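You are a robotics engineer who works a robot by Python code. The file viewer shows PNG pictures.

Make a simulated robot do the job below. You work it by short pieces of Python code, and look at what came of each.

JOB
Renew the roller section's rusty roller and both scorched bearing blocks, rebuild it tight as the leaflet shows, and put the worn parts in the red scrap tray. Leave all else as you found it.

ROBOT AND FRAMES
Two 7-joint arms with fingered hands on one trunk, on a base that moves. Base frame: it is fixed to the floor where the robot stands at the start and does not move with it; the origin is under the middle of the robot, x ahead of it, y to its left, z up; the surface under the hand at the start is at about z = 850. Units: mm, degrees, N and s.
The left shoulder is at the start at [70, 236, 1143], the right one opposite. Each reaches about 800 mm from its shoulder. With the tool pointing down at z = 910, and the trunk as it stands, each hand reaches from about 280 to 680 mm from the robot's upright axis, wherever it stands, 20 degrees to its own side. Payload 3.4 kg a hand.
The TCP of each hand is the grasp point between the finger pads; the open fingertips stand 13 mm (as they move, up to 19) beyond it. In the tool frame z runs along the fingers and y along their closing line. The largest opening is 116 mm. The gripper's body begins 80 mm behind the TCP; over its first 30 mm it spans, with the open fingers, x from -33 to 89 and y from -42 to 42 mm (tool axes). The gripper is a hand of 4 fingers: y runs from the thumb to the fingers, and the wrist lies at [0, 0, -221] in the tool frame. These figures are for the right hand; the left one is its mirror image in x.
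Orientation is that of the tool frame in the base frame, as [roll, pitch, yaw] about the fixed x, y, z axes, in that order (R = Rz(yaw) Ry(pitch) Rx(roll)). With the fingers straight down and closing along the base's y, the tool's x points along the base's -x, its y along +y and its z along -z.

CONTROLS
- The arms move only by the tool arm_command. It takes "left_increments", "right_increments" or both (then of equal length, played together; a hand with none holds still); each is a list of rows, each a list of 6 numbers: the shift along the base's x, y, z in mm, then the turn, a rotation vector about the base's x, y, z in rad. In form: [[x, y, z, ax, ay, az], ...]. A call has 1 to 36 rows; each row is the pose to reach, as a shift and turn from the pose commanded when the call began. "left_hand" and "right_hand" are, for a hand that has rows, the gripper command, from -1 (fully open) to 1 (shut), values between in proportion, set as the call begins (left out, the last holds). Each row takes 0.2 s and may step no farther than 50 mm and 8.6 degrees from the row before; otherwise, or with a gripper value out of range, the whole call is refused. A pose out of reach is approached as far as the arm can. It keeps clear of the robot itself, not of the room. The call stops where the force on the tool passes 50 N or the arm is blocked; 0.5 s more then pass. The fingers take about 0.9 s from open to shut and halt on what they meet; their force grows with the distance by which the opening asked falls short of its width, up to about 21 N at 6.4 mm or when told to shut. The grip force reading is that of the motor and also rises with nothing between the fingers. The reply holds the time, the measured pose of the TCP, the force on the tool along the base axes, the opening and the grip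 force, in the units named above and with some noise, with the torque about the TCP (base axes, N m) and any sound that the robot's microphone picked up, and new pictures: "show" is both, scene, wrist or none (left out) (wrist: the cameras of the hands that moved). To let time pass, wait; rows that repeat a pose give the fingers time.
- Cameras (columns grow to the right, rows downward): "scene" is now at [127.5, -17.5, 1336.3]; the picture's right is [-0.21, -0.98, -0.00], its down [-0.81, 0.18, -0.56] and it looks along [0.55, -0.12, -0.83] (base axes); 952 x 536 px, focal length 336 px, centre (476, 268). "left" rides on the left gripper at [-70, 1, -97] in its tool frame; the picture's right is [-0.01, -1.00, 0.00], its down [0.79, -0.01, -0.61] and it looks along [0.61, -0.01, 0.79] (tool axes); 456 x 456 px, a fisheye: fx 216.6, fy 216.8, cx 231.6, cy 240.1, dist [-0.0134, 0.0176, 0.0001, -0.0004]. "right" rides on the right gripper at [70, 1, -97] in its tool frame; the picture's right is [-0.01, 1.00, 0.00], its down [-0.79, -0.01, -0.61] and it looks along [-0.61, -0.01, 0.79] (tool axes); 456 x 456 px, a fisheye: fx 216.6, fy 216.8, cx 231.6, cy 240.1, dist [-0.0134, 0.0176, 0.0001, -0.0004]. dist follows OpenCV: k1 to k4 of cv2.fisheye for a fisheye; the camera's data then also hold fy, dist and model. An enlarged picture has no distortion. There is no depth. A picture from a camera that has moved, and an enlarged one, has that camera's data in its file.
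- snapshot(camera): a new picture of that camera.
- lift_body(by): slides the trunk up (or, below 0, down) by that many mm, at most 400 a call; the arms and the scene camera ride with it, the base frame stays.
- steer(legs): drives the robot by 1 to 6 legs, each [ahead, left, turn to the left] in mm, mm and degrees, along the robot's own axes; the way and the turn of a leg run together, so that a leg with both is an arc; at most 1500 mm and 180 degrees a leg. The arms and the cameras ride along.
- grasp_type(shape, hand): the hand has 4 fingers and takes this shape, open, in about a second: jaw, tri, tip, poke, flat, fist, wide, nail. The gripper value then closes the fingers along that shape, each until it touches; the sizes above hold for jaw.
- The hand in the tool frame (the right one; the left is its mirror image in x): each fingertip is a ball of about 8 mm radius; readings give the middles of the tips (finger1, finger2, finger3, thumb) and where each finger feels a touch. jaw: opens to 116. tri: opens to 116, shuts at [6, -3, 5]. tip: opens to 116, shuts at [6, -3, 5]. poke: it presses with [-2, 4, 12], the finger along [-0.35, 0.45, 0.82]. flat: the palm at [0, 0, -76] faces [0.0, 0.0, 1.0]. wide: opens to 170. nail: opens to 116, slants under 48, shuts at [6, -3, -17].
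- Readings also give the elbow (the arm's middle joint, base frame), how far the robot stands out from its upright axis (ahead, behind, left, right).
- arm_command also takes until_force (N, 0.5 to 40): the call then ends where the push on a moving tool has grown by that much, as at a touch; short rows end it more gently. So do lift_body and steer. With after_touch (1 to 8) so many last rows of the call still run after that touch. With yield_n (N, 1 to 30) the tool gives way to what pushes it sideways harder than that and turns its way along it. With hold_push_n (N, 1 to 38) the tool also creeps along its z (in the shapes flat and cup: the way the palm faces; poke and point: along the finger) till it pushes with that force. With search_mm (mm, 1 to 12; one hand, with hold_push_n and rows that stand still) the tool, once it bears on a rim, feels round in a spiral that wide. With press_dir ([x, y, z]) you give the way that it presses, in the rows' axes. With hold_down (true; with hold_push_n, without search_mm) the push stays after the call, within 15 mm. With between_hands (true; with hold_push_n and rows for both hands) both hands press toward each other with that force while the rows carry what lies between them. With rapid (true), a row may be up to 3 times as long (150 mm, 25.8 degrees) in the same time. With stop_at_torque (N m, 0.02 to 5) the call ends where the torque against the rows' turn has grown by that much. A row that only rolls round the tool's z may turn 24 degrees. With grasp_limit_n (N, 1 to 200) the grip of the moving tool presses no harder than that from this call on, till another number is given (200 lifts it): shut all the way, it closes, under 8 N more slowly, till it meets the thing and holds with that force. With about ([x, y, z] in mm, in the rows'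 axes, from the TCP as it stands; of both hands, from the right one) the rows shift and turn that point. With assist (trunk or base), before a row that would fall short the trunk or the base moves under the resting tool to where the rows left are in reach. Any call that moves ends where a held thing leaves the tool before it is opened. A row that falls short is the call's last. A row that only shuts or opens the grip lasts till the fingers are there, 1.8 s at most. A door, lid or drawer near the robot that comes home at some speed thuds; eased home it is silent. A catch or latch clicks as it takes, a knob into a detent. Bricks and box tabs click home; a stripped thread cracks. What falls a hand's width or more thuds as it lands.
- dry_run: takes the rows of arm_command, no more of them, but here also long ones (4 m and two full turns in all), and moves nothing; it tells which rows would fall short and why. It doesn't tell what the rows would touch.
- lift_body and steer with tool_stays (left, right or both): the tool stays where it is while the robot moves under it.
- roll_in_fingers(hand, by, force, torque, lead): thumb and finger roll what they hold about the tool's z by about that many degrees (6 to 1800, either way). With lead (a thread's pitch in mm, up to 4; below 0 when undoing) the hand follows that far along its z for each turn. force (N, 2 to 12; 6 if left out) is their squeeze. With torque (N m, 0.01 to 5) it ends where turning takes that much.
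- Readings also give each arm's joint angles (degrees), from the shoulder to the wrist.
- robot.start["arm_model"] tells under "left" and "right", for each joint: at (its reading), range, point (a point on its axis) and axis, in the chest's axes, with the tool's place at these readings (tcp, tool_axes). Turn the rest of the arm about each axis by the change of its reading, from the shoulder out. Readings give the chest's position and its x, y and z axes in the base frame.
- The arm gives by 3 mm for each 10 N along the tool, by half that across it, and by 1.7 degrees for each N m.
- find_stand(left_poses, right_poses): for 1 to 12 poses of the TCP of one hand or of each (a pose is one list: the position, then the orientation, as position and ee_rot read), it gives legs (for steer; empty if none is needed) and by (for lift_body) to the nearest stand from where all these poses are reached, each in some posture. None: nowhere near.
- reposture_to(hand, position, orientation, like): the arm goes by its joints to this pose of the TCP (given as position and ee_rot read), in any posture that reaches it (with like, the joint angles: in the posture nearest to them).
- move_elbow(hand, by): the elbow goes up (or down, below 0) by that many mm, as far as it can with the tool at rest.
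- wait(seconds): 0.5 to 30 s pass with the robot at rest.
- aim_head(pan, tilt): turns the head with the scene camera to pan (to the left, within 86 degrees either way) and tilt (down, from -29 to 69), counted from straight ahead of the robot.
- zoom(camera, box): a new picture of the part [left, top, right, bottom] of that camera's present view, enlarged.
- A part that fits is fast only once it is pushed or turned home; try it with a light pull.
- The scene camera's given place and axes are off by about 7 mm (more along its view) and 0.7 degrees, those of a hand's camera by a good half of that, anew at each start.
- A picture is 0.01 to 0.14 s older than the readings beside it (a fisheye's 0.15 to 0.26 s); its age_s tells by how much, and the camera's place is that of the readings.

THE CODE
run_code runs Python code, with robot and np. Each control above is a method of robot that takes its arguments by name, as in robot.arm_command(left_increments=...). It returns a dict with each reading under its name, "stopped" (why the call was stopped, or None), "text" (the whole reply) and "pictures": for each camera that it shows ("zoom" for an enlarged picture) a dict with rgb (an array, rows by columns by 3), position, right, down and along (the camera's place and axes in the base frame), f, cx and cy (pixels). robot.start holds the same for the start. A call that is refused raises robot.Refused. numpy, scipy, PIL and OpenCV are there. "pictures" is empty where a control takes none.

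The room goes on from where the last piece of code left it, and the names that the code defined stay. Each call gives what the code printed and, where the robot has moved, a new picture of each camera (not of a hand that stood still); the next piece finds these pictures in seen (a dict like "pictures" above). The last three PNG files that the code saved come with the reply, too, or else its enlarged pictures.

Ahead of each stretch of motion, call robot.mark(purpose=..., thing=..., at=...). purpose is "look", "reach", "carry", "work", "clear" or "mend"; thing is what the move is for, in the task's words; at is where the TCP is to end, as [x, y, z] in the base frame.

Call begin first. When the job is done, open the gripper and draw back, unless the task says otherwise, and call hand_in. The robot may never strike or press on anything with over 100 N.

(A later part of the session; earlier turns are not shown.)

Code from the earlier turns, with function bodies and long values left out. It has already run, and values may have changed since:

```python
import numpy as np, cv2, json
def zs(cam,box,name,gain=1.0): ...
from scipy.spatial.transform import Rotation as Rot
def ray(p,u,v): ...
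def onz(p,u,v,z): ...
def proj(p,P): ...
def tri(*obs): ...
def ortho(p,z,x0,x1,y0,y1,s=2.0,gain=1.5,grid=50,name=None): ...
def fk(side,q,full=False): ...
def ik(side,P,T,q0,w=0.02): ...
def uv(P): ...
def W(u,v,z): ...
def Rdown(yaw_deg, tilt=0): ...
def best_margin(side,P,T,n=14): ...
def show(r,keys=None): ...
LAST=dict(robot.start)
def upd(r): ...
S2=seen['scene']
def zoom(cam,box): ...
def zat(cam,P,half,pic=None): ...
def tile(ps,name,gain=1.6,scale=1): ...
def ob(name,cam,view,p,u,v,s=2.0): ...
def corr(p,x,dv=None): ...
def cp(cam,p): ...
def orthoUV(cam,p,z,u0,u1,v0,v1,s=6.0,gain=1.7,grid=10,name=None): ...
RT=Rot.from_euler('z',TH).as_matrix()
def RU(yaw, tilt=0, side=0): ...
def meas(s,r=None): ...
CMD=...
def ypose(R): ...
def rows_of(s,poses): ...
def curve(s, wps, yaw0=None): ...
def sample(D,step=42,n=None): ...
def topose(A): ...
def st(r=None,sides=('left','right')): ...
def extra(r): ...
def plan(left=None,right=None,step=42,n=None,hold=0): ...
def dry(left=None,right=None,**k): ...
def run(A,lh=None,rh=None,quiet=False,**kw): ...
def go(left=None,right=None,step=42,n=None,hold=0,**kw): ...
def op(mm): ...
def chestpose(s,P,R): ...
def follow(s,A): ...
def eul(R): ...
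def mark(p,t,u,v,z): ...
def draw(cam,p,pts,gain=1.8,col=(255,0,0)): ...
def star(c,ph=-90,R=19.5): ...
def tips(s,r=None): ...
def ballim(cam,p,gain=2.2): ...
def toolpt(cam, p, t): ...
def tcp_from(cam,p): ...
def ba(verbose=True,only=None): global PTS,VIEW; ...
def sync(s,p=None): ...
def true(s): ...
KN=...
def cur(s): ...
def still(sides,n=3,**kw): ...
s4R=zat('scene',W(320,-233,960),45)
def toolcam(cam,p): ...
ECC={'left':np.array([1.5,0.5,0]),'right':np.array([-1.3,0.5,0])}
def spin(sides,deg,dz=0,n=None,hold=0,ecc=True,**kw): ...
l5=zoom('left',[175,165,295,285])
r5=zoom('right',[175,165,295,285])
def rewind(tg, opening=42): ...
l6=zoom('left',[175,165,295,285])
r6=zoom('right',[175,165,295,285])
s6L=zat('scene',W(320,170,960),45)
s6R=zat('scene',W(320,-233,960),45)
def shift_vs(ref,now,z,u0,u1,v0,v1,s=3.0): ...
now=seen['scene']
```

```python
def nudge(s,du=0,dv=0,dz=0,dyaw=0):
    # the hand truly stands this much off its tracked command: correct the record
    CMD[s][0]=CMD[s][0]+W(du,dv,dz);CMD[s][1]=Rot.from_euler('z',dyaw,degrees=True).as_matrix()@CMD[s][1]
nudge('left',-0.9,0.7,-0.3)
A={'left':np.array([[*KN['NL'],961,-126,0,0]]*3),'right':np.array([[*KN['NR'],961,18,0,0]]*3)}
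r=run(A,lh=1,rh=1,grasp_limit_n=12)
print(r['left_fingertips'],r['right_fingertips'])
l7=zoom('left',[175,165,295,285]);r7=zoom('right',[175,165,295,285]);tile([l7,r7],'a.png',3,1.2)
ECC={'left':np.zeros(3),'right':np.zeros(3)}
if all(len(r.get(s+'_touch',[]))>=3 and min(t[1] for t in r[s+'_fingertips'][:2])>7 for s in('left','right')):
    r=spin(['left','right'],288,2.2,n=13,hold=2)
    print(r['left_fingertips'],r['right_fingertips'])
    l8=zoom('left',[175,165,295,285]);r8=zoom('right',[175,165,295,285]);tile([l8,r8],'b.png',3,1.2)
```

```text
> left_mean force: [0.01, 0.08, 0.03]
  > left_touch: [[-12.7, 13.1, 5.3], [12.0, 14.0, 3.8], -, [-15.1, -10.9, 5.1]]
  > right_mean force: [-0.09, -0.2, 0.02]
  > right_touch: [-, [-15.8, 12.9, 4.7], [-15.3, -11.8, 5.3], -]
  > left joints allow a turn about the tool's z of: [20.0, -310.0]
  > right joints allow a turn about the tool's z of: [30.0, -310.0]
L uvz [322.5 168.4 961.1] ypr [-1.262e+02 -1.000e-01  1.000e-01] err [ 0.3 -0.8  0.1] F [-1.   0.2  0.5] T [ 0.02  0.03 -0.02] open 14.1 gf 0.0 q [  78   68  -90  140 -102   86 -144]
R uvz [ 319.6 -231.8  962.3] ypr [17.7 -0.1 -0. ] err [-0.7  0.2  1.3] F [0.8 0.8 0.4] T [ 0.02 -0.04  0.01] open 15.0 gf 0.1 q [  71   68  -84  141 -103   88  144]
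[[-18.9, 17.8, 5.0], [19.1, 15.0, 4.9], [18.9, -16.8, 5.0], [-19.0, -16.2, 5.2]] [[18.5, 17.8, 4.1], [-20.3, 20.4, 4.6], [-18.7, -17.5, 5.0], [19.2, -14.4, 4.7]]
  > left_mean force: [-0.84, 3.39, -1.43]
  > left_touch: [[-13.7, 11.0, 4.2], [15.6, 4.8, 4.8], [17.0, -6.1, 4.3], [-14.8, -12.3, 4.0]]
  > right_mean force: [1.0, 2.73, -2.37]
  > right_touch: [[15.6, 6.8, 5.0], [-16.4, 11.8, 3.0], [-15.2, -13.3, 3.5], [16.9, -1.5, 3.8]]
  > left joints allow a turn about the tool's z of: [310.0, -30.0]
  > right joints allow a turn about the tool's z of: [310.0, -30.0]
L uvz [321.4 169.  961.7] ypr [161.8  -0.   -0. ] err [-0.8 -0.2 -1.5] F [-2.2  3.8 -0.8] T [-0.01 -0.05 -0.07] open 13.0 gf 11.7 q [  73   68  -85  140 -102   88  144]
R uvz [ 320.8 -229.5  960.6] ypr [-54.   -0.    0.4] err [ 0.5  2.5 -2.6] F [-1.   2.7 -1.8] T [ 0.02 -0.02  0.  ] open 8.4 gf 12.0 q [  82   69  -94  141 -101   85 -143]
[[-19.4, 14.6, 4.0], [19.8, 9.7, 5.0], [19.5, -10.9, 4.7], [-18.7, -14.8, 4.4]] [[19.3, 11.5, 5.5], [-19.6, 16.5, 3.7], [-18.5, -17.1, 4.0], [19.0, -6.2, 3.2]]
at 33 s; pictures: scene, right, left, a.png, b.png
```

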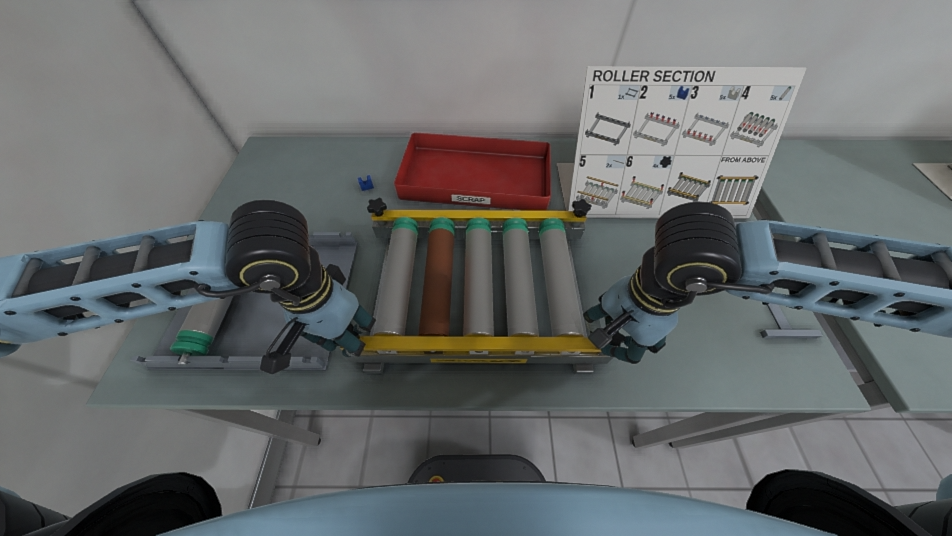

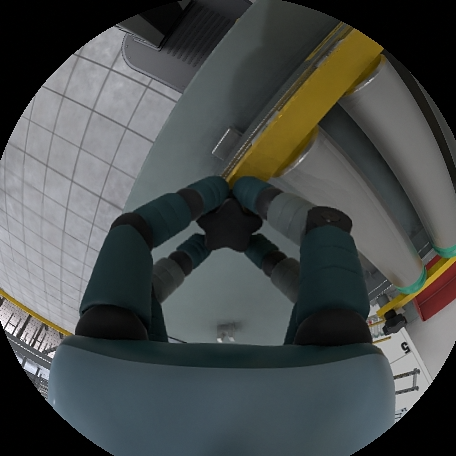

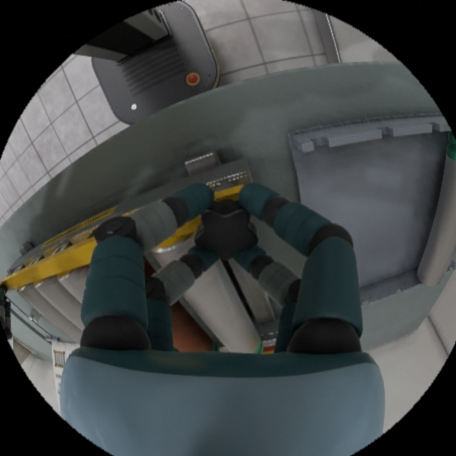

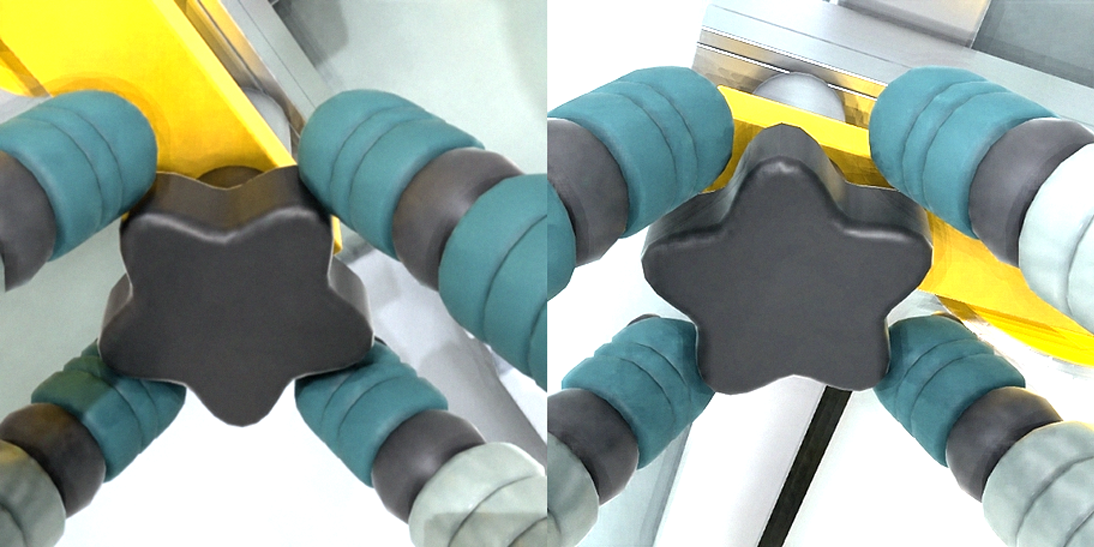

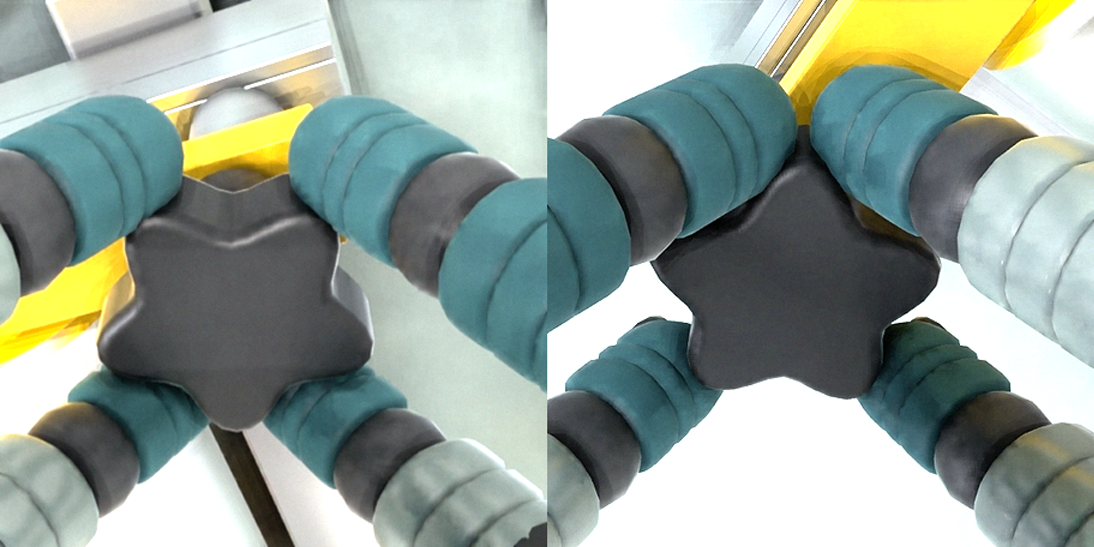

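```python
Y0={'left':-126,'right':18}
TURN={'NL':1.6,'NR':1.6,'FL':0,'FR':0}
PITCH=1.5
def mf(r,s): return uv(np.array(r[s+'_mean force']))
def stroke_off(ks,first=False,deg=288):
    z={s:959.9+PITCH*TURN[k] for s,k in ks.items()}
    if not first: rewind({s:(*KN[k],z[s],Y0[s]) for s,k in ks.items()},opening=40)
    hk={('lh' if s=='left' else 'rh'):1 for s in ks}
    r=still(list(ks),1,quiet=True,grasp_limit_n=13,**hk)
    print('  grip',[(r[s+'_grasp_force'],r[s+'_opening']) for s in ks],r['time_s'])
    if min(r[s+'_grasp_force'] for s in ks)<8:
        r=still(list(ks),2,quiet=True);print('  grip',[(r[s+'_grasp_force'],r[s+'_opening']) for s in ks],r['time_s'])
    r=spin(list(ks),deg,PITCH*deg/360+3.0,n=13,hold=2,quiet=True)
    for s,k in ks.items():
        TURN[k]+=deg/360;print(k,'turns',round(TURN[k],1),'F',mf(r,s),'err',uv(meas(s)[0]-CMD[s][0]),[t[1] for t in r[s+'_fingertips']],r['stopped'])
    return r
_rw=rewind
def rewind(tg,opening=42):
    n=max(int(np.ceil(abs(t[3]-cur(s)[3])/23.9)) for s,t in tg.items());A={}
    for s,t in tg.items():
        c=cur(s);e=np.r_[t,0,0];A[s]=np.array([c]+[c+(e-c)*f for f in np.arange(1,n+1)/n])
    return run(A,lh=op(opening) if 'left' in tg else None,rh=op(opening) if 'right' in tg else None,quiet=True)
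for i in range(2):
    r=stroke_off({'left':'NL','right':'NR'})
    if r['stopped'] or max(mf(r,s)[2] for s in('left','right'))>-1.2: break
l8=zoom('left',[175,165,295,285]);r8=zoom('right',[175,165,295,285]);tile([l8,r8],'b.png',3,1.2)
```

```text
grip [(9.4, 14.0), (9.2, 11.9)] 40.9
NL turns 2.4 F [-3.6  2.8 -7.9] err [-0.9  1.3 -3.6] [10.1, 9.9, -10.7, -12.9] None
NR turns 2.4 F [ 0.8  3.1 -9.1] err [-0.   1.  -2.7] [11.3, 16.2, -16.9, -5.6] None
  grip [(9.4, 12.1), (9.4, 8.3)] 52.9
NL turns 3.2 F [-3.8  2.6 -7.7] err [-0.1  1.5 -2.7] [13.6, 10.5, -9.9, -13.2] None
NR turns 3.2 F [  1.6   3.5 -10. ] err [ 0.7  2.8 -3.7] [12.0, 14.6, -16.6, -4.9] None
at 56 s; pictures: scene, left, b.png
```

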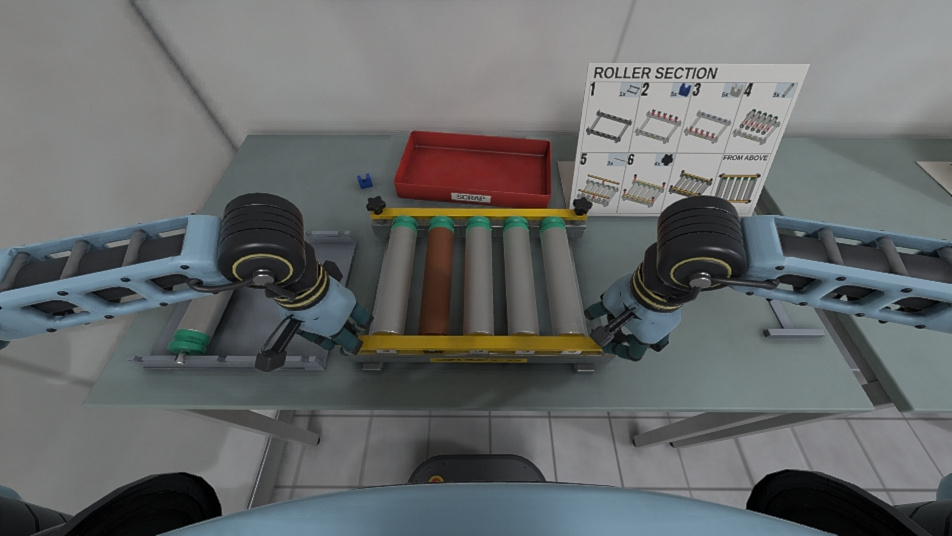

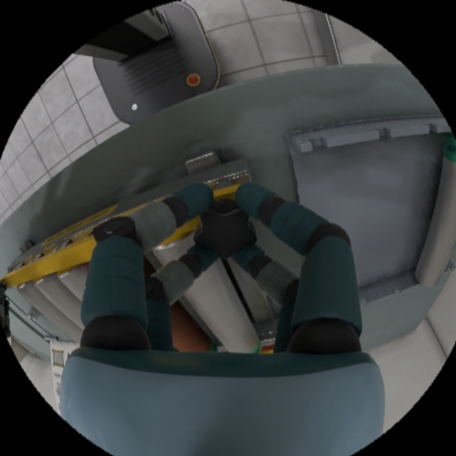

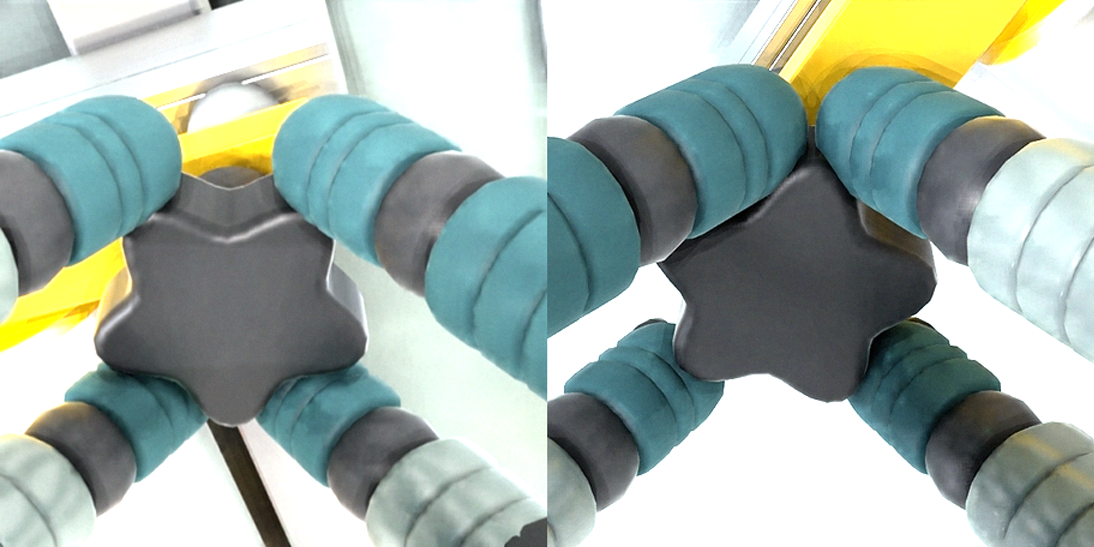

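```python
print(LAST['chest position'],LAST['left_joint angles'],LAST['right_joint angles'])
Y0['right']=8
def stroke_off(ks,first=False,deg=288,pull=1.8):
    z={s:959.9+PITCH*TURN[k] for s,k in ks.items()}
    if not first: rewind({s:(*KN[k],z[s],Y0[s]) for s,k in ks.items()},opening=40)
    hk={('lh' if s=='left' else 'rh'):1 for s in ks}
    r=still(list(ks),1,quiet=True,grasp_limit_n=13,**hk)
    r=spin(list(ks),deg,PITCH*deg/360+pull,n=13,hold=2,quiet=True)
    for s,k in ks.items():
        TURN[k]+=deg/360;print(k,'turns',round(TURN[k],1),'F',mf(r,s),'err',uv(meas(s)[0]-CMD[s][0]),[t[1] for t in r[s+'_fingertips']],r['stopped'],r['time_s'])
    extra2(r)
    return r
def extra2(r):
    for l in r['text'].split('\n'):
        if 'sound' in l or 'hear' in l or 'click' in l or 'thud' in l or 'crack' in l: print('  >>',l)
for i in range(2):
    r=stroke_off({'left':'NL','right':'NR'})
    if r['stopped'] or max(mf(r,s)[2] for s in('left','right'))>-1.2: break
l8=zoom('left',[175,165,295,285]);r8=zoom('right',[175,165,295,285]);tile([l8,r8],'b.png',3,1.2)
```

```text
[-3.0, -33.3, 1229.7] [76.3, 68.2, -86.1, 140.3, -99.9, 88.4, 143.9] [83.1, 68.7, -93.2, 141.1, -99.1, 85.8, -143.1]
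NL turns 4.0 F [-4.6 -0.7 -7.2] err [-1.5  0.7 -3.2] [12.0, 10.8, -9.3, -9.5] None 67.6
NR turns 4.0 F [ 2.9  4.7 -7. ] err [ 0.4  2.5 -2.3] [9.9, 18.4, -16.8, -8.1] None 67.6
NL turns 4.8 F [-0.5  0.9 -0.2] err [ 0.   0.7 -1. ] [15.5, 10.3, -9.8, -13.8] None 79.5
NR turns 4.8 F [0.  0.6 1.4] err [-0.3 -0.4  0.1] [10.3, 18.7, -17.3, -6.1] None 79.5
at 79 s; pictures: scene, right, left, b.png
```

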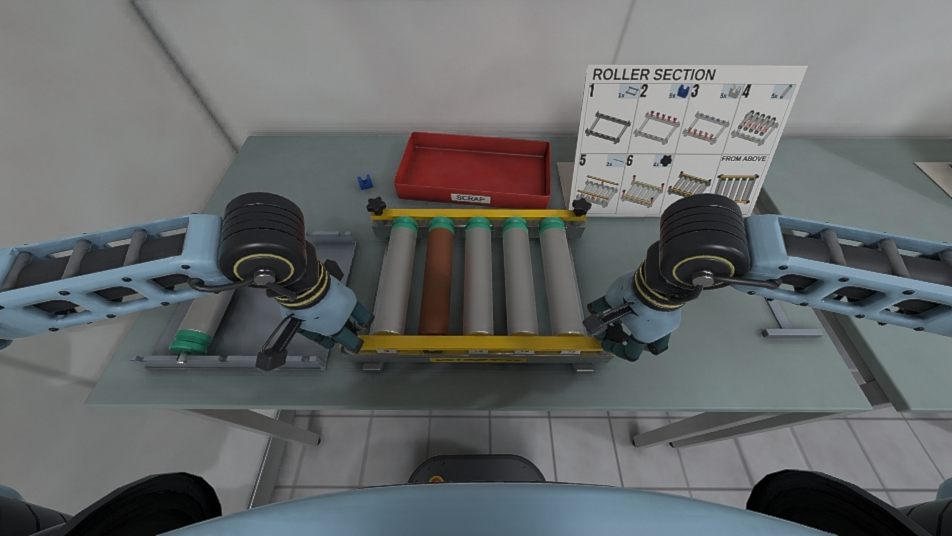

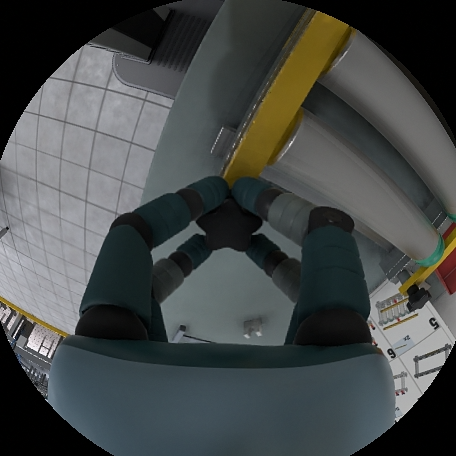

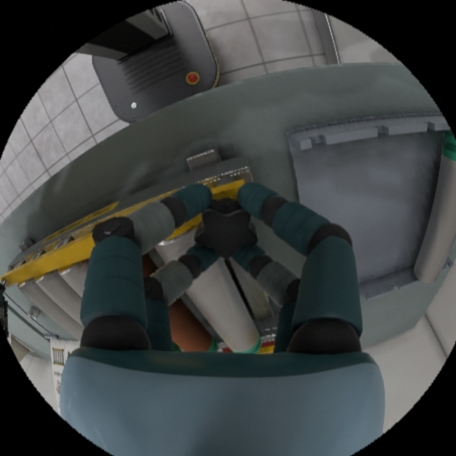

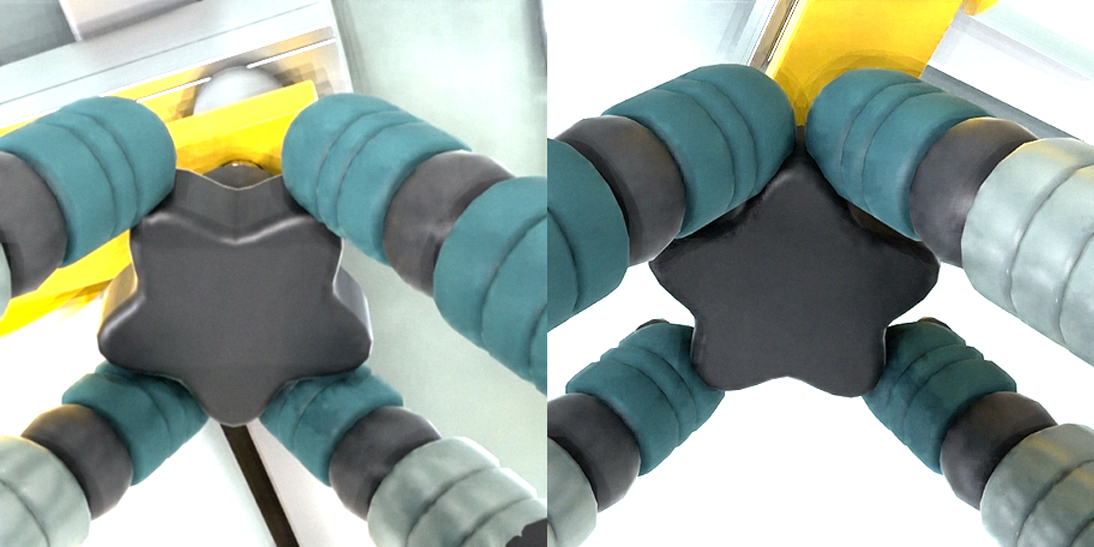

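```python
mark("carry","near star knobs",410,320,915)
cl=cur('left');cr=cur('right');print(cl,cr)
r=go(left=[(*cl[:2],cl[2]+18,cl[3])],right=[(*cr[:2],cr[2]+18,cr[3])],step=9,until_force=6)
if not r['stopped']:
    r=go(left=[(cl[0]+10,cl[1]+25,1000,cl[3]-10),(400,310,960,100),(405,320,905,90)],right=[(cr[0]+5,cr[1]-25,1000,cr[3]-10),(380,-470,960,200),(385,-485,905,180)])
    sNL=zat('scene',W(322,169,935),45);sNR=zat('scene',W(320,-232,935),45)
    tile([sNL['rgb'][:,250:700],sNR['rgb'][:,250:700]],'a.png',1.7,1.4)
```

```text
[322.2 169.2 968.9 162.   -0.   -0. ] [ 320.3 -232.   968.9  296.    -0.    -0. ]
  > left_touch: [[-15.1, 11.1, 3.3], [16.2, 5.6, 4.1], [16.2, -6.3, 5.1], [-14.2, -10.6, 5.0]]
  > right_touch: [[14.8, 6.9, 4.0], [-13.8, 12.7, 4.0], [-14.6, -13.4, 3.4], [15.3, -3.0, 4.1]]
  > left joints allow a turn about the tool's z of: [310.0, -30.0]
  > right joints allow a turn about the tool's z of: [300.0, -30.0]
L uvz [321.  167.5 986.4] ypr [161.7   0.3   0.2] err [-1.2 -1.7 -0.5] F [-0.5 -0.1 -0.4] T [ 0.   -0.03  0.03] open 13.2 gf 9.1 q [ 78  68 -83 141 -97  91 144]
R uvz [ 320.4 -232.5  986.7] ypr [-64.1   0.1   0.2] err [ 0.1 -0.5 -0.2] F [-0.5 -0.6 -1.4] T [ 0.01 -0.05  0.01] open 10.1 gf 8.6 q [  82   70  -87  142  -96   89 -133]
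  > left_touch: [[-14.1, 10.6, 2.8], [17.2, 5.6, 3.5], [15.5, -6.0, 5.1], [-13.8, -10.2, 3.9]]
  > right_touch: [[15.0, 7.4, 4.4], [-14.9, 13.3, 4.4], [-14.4, -13.1, 3.7], [15.7, -3.1, 2.8]]
  > left joints allow a turn about the tool's z of: [200.0, -130.0]
  > right joints allow a turn about the tool's z of: [240.0, -100.0]
L uvz [405.9 319.9 904.8] ypr [89.4  0.2 -0. ] err [ 0.9 -0.1 -0.2] F [ 0.2  0.6 -0.6] T [-0.02  0.02  0.  ] open 12.6 gf 9.7 q [  68   79  -85  114 -101   76   35]
R uvz [ 384.3 -483.6  904.1] ypr [ 1.799e+02  1.000e-01 -0.000e+00] err [-0.7  1.4 -0.9] F [-0.9 -0.1 -0.6] T [-0.04 -0.03 -0.01] open 8.3 gf 8.7 q [ 69  91 -88 107 -96  71 -73]
at 85 s; pictures: scene, right, left, a.png
```

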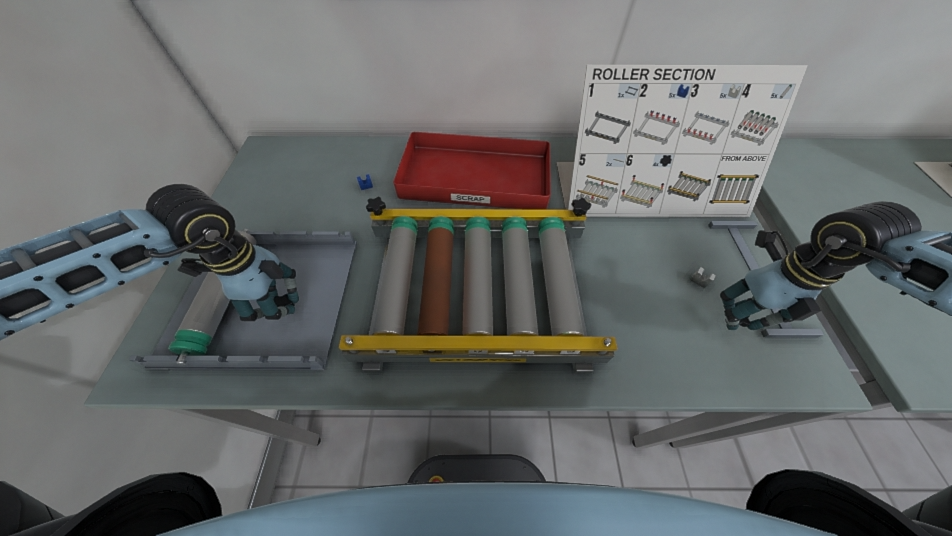

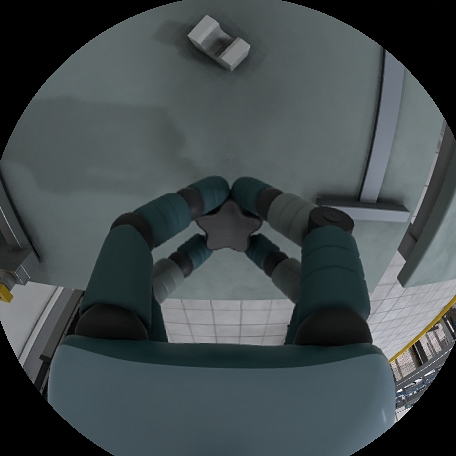

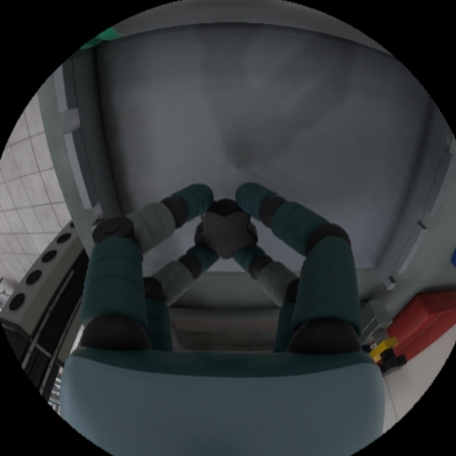

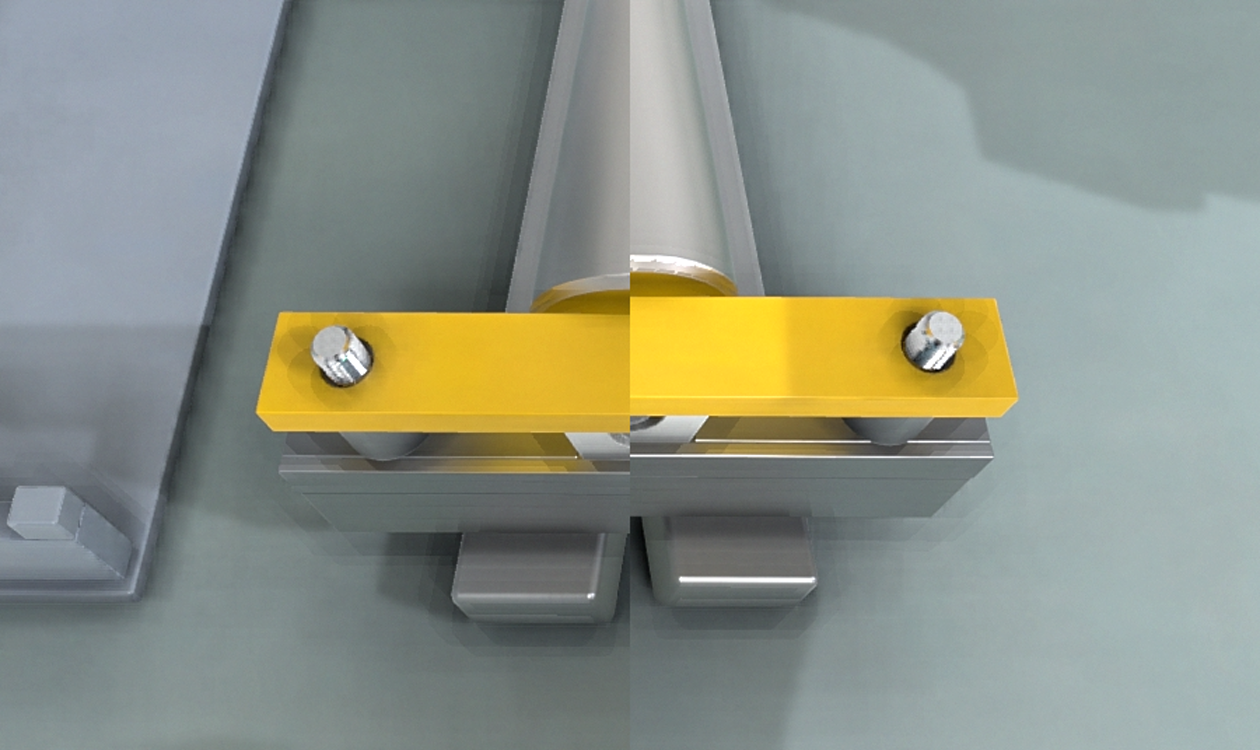

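```python
mark("carry","near star knobs",405,320,879)
rW=zat('right',W(485,-483,870),45)
r=go(left=[(405,320,878.5,90)],right=[(385,-485,875.5,180)],step=5,hold=2,until_force=4)
```

```text
STOPPED: stopped in row 9 (left hand): the force on the tool changed by as much as was asked; the commanded pose now lies on the row's line, as far along as the tool got
  > left_mean force: [0.22, 0.68, 3.36]
  > left_touch: [[-13.8, 11.1, 2.7], [17.6, 4.8, 4.5], [16.1, -5.9, 3.9], [-14.2, -10.2, 3.9]]
  > right_mean force: [-0.02, 0.29, 0.29]
  > right_touch: [[15.8, 7.0, 4.7], [-14.5, 12.9, 3.9], [-15.0, -13.2, 3.8], [15.1, -2.9, 3.7]]
  > left joints allow a turn about the tool's z of: [200.0, -130.0]
  > right joints allow a turn about the tool's z of: [240.0, -100.0]
  > stopped in row 9 (left hand): the force on the tool changed by as much as was asked; the commanded pose now lies on the row's line, as far along as the tool got
L uvz [405.4 319.4 880.7] ypr [89.5  0.3  0.1] err [0. 0. 0.] F [-0.   0.1  1.2] T [ 0.03 -0.03 -0.01] open 12.2 gf 12.5 q [  65   78  -87  112 -103   73   36]
R uvz [ 382.8 -485.8  873.9] ypr [1.798e+02 3.000e-01 1.000e-01] err [0. 0. 0.] F [-0.2  0.2 -0.2] T [-0.01  0.02 -0.01] open 7.8 gf 8.5 q [ 66  89 -90 105 -97  67 -72]
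at 87 s; pictures: scene, right, left, 130_zoom.png
```

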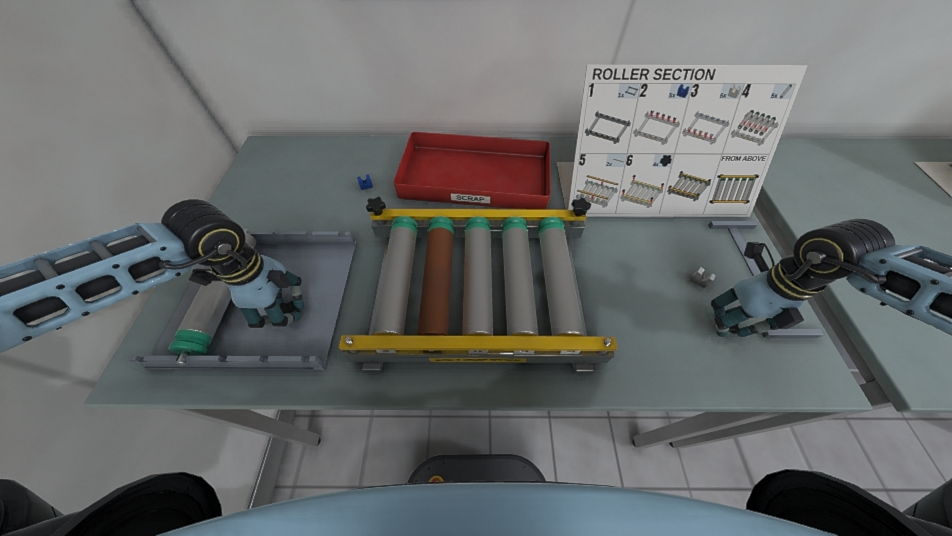

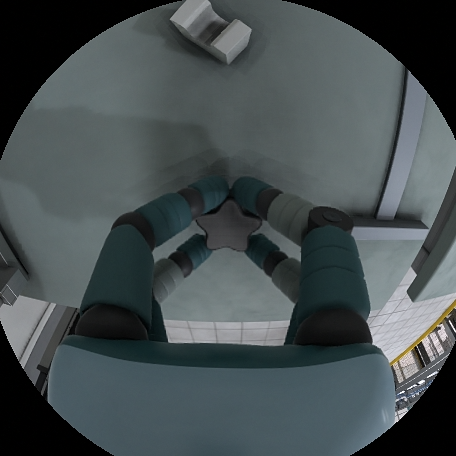

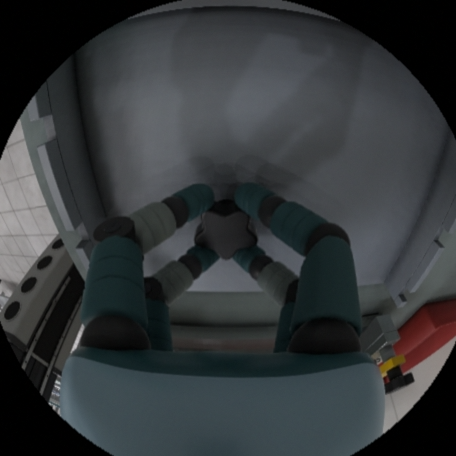

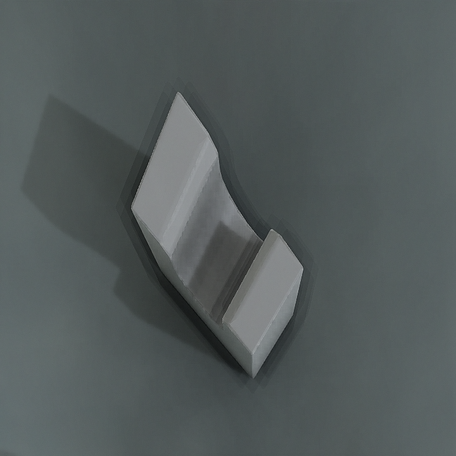

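```python
CMD['right'][0]=W(384,-485,875);CMD['right'][1]=RU(180);CMD['left']=[W(405.3,319.7,880.2),RU(89.6)]
r=go(right=[(384,-485,871,180)],step=2,hold=1,until_force=2)
PARK={'NL':cur('left').copy(),'NR':cur('right').copy()};print(PARK)
```

```text
STOPPED: stopped in row 3 (right hand): the force on the tool changed by as much as was asked; the commanded pose now lies on the row's line, as far along as the tool got
  > left_touch: [[-14.6, 11.1, 2.7], [16.8, 5.3, 3.3], [16.2, -5.5, 4.5], [-14.6, -10.6, 3.4]]
  > right_touch: [[15.7, 6.6, 3.9], [-15.8, 13.4, 3.9], [-15.3, -12.6, 4.2], [14.9, -3.0, 4.6]]
  > right joints allow a turn about the tool's z of: [240.0, -100.0]
  > stopped in row 3 (right hand): the force on the tool changed by as much as was asked; the commanded pose now lies on the row's line, as far along as the tool got
R uvz [ 384.2 -484.5  874.4] ypr [1.798e+02 3.000e-01 1.000e-01] err [0. 0. 0.] F [ 1.  -0.1 -0.4] T [-0.07 -0.04  0.  ] open 7.9 gf 11.4 q [ 66  89 -90 105 -97  67 -72]
{'NL': array([405.3, 319.7, 880.2,  89.6,  -0. ,  -0. ]), 'NR': array([ 3.84205599e+02, -4.84506458e+02,  8.74400000e+02,  1.79800521e+02,
        3.00346785e-01,  9.89535597e-02])}
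at 89 s; pictures: scene
```

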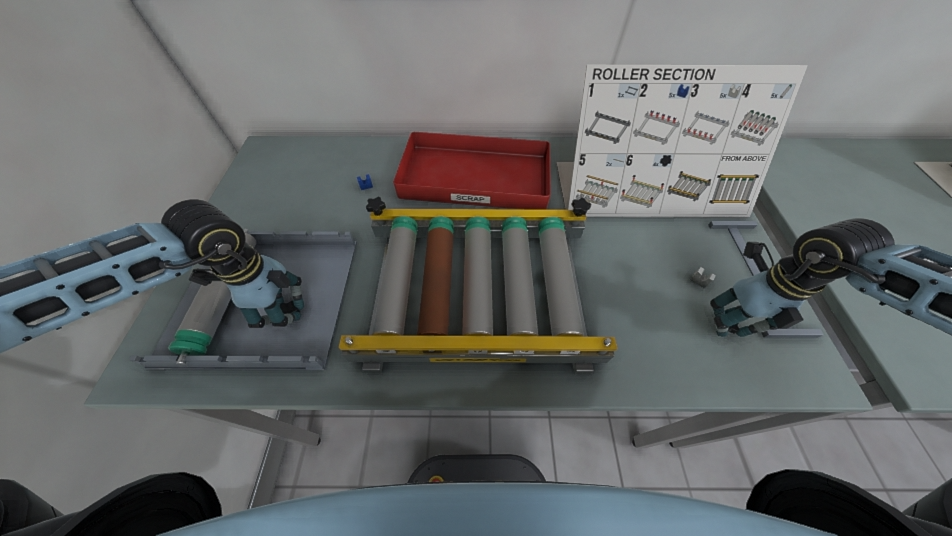

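```python
mark("clear","near star knobs",405,320,930)
r=still(['left','right'],2,lh=op(44),rh=op(44),quiet=True)
pl=zoom('left',[175,165,295,285]);pr=zoom('right',[175,165,295,285])
mark("reach","far star knobs",593.8,168,995)
cl=cur('left');cr=cur('right')
r=go(left=[(*cl[:2],925,cl[3]),(470,260,1005,20),(*KN['FL'],1000,-90)],right=[(*cr[:2],920,cr[3]),(470,-370,1005,110),(*KN['FR'],1000,-18)])
l9=zat('left',W(*KN['FL'],960.4),45);r9=zat('right',W(*KN['FR'],960.4),45)
tile([draw('left',l9,star(W(*KN['FL'],960.4)),2.5),draw('right',r9,star(W(*KN['FR'],960.4)),2.5)],'a.png',1,1.4)
tile([pl,pr],'b.png',2.5)
```

```text
> left joints allow a turn about the tool's z of: [20.0, -320.0]
  > right joints allow a turn about the tool's z of: [30.0, -310.0]
L uvz [594.  168.  999.6] ypr [-90.3  -0.3   0. ] err [ 0.2 -0.  -0.4] F [ 0.1 -0.3  0.1] T [-0.02  0.    0.02] open 43.2 gf 0.1 q [  84   30  -82   65  -96   92 -146]
R uvz [ 595.8 -231.7 1001.7] ypr [-17.8  -0.3  -0.1] err [1.2 1.6 1.7] F [ 0.6 -0.5  0.2] T [-0.01  0.03  0.  ] open 44.7 gf 0.0 q [  81   30  -76   65 -101   95  142]
at 97 s; pictures: scene, right, left, a.png, b.png
```

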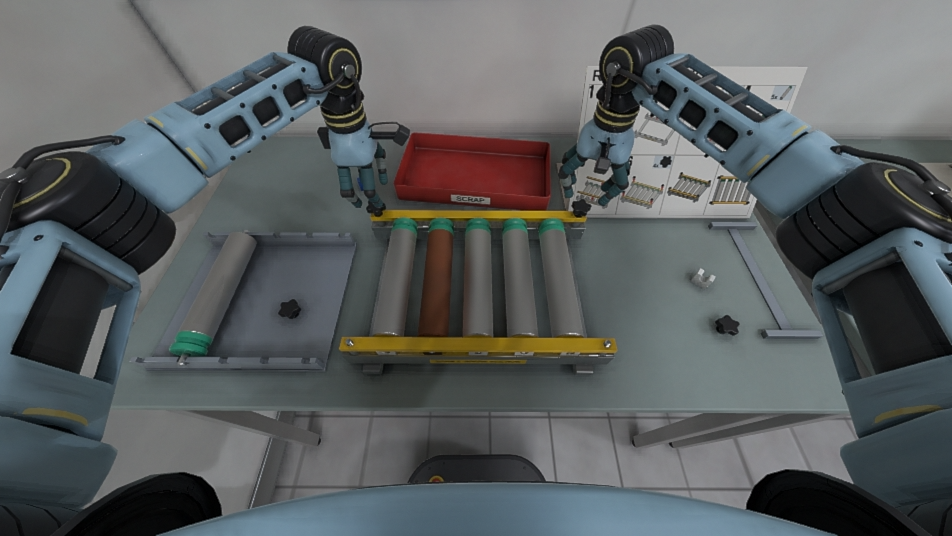

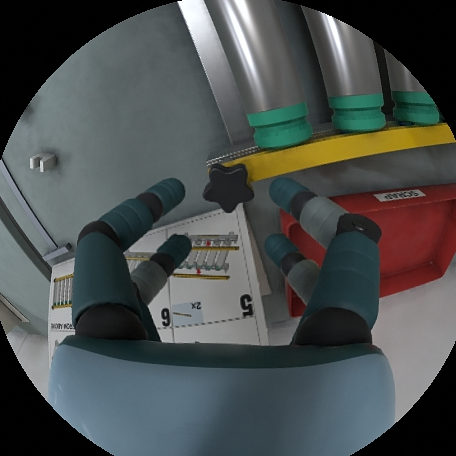

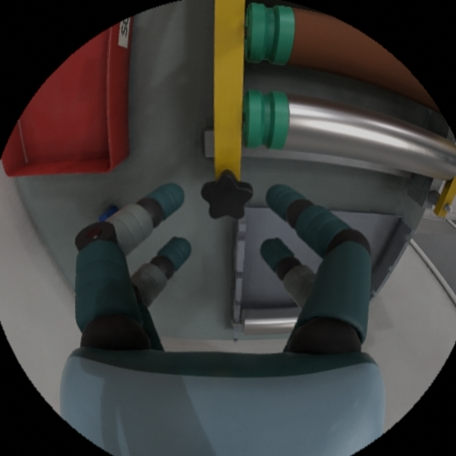

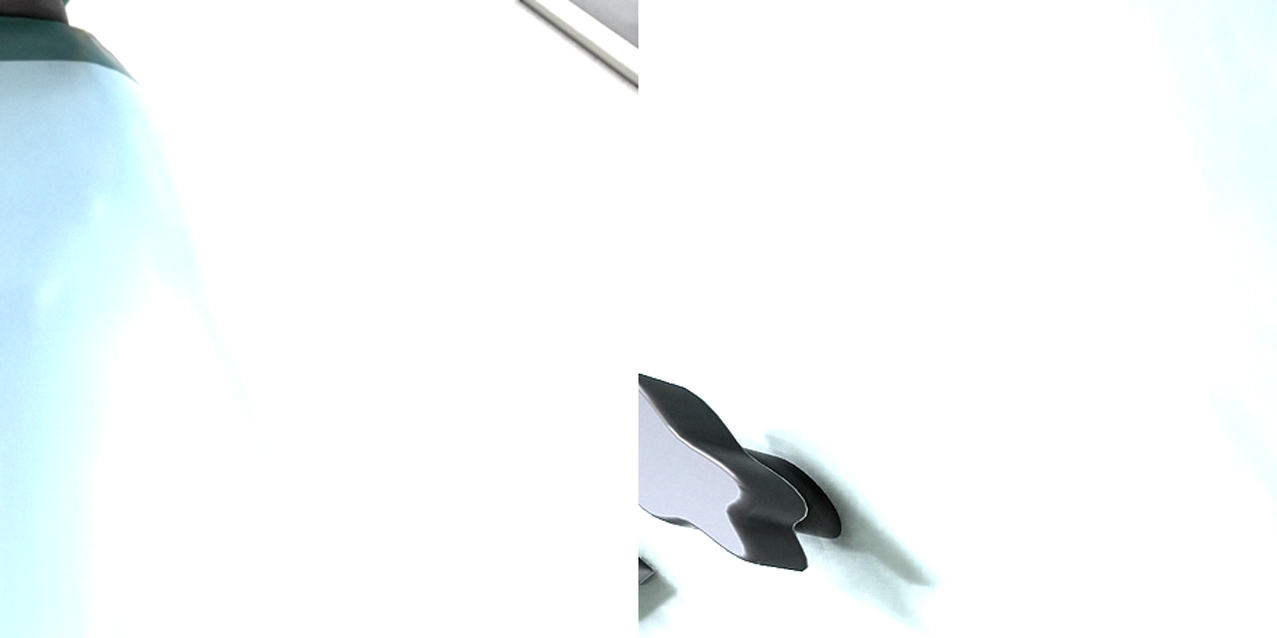

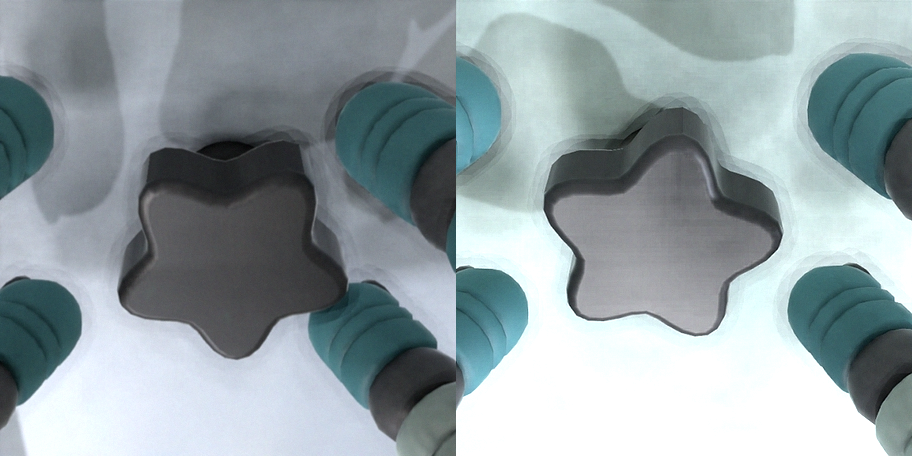

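```python
def snap(cam): return robot.snapshot(camera=cam)['pictures'][cam]
def zat(cam,P,half):
    pic=snap(cam)
    c=proj(cp(cam,pic),P); H,Wd=pic['rgb'].shape[:2]
    hx=half*(Wd/H if cam=='scene' else 1)
    x0=np.clip(c[0]-hx,0,Wd-2*hx);y0=np.clip(c[1]-half,0,H-2*half)
    return zoom(cam,[x0,y0,x0+2*hx,y0+2*half])
l9=zat('left',W(*KN['FL'],960.4),45);r9=zat('right',W(*KN['FR'],960.4),45)
tile([draw('left',l9,star(W(*KN['FL'],960.4),R=19),2.5),draw('right',r9,star(W(*KN['FR'],960.4),R=19),2.5)],'a.png',1,1.4)
print(true('left'),true('right'))
l9b=zoom('left',[170,60,330,220]);r9b=zoom('right',[190,70,350,230]);tile([l9b,r9b],'b.png',2,1.4)
```

```text
(array([593.3, 168. , 999.4]), array([-9.022e+01, -3.900e-01, -3.000e-02])) (array([ 596.3, -234.3, 1003.6]), array([-17.9 ,  -0.32,  -0.18]))
at 97 s; pictures: a.png, b.png
```

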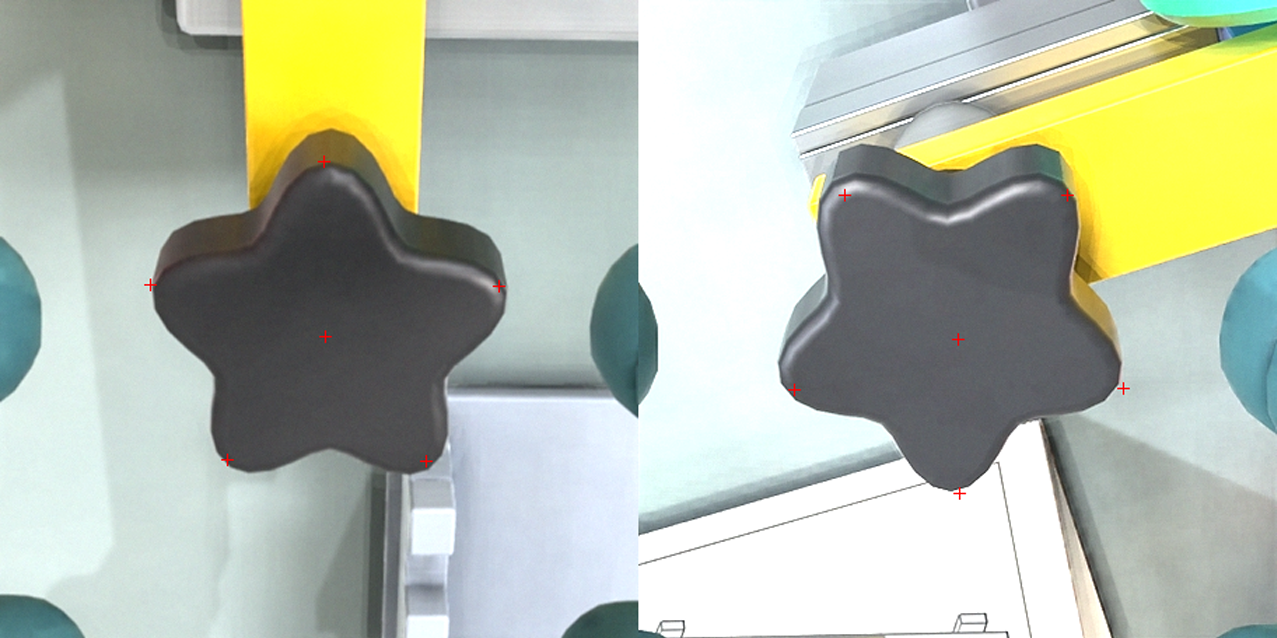

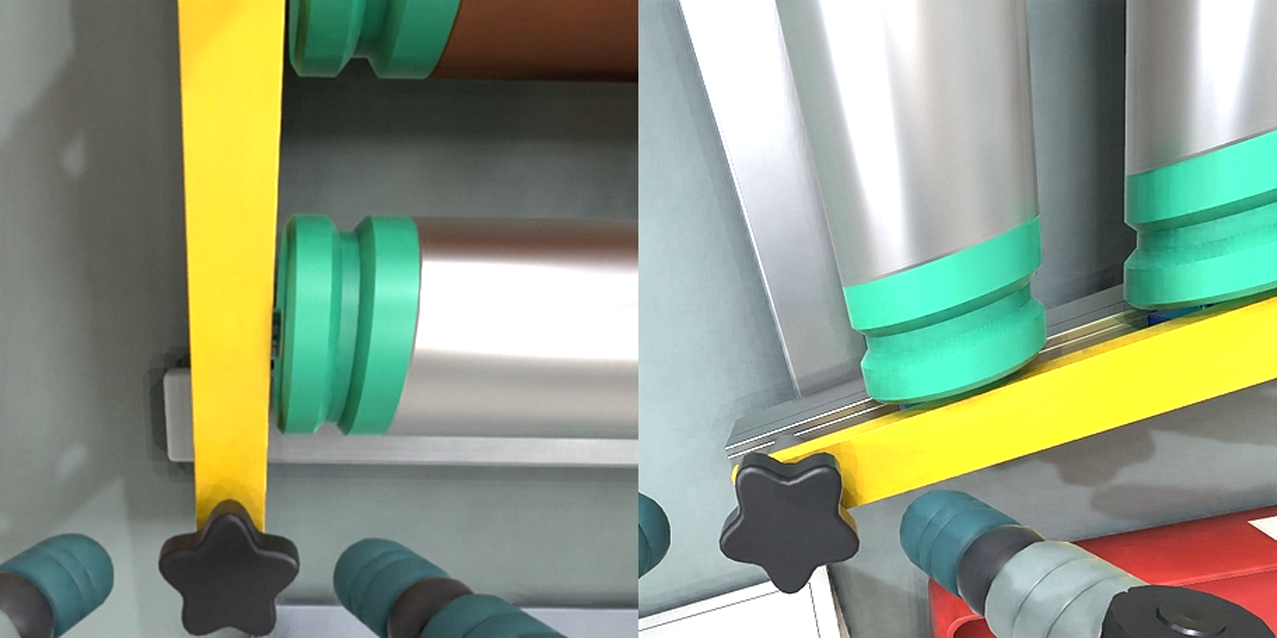

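```python
eL=onz(toolcam('left',l9),329/1.4,337/1.4,39.1);eR=onz(toolcam('right',r9),311/1.4,331/1.4,41.9)
print(eL,eR)
# hands' offsets from the knobs' axes, in the table frame
for s,k,e,dz in(('left','FL',eL,-0.5),('right','FR',eR,2.3)):
    d=RT.T@(CMD[s][1]@e);print(s,d.round(1));nudge(s,-d[0],-d[1],dz)
Y0={'left':-90,'right':-18}
mark("reach","far star knobs",593.8,168,960)
r=go(left=[(*KN['FL'],959.9,-90)],right=[(*KN['FR'],959.9,-18)],step=20,lh=op(40),rh=op(40))
l10=zoom('left',[175,165,295,285]);r10=zoom('right',[175,165,295,285])
mark("work","far star knobs (unscrew)",593.8,168,968)
r=stroke_off({'left':'FL','right':'FR'},first=True,pull=0.3)
l8=zoom('left',[175,165,295,285]);r8=zoom('right',[175,165,295,285]);tile([l10,r10],'a.png',3,1.2);tile([l8,r8],'b.png',3,1.2)
```

```text
[ 0.13179177  0.39465796 39.1       ] [ 3.1148411  -0.09705103 41.9       ]
left [  0.4   0.1 -39.1]
right [ -3.    0.9 -41.9]
  > left joints allow a turn about the tool's z of: [20.0, -320.0]
  > right joints allow a turn about the tool's z of: [30.0, -310.0]
L uvz [594.1 168.3 960.2] ypr [-90.3  -0.3   0. ] err [0.3 0.3 0.3] F [ 0.1  0.3 -0.7] T [-0.01  0.02 -0.01] open 40.6 gf 0.0 q [  81   29  -83   64  -98   88 -146]
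R uvz [ 592.2 -231.2  959. ] ypr [-17.6  -0.3  -0.1] err [-2.4  2.1 -0.9] F [-0.4  0.   0.2] T [0.02 0.01 0.02] open 39.3 gf 0.0 q [  77   30  -77   66 -103   91  142]
FL turns 0.8 F [-2.3  3.1 -0.7] err [ 0.4 -1.1 -0.9] [9.5, 14.7, -16.7, -10.6] None 104.4
FR turns 0.8 F [-1.9 -1.  -4.7] err [-2.4  1.4 -2.7] [15.4, 9.4, -10.0, -15.9] None 104.4
at 104 s; pictures: scene, right, left, a.png, b.png
```

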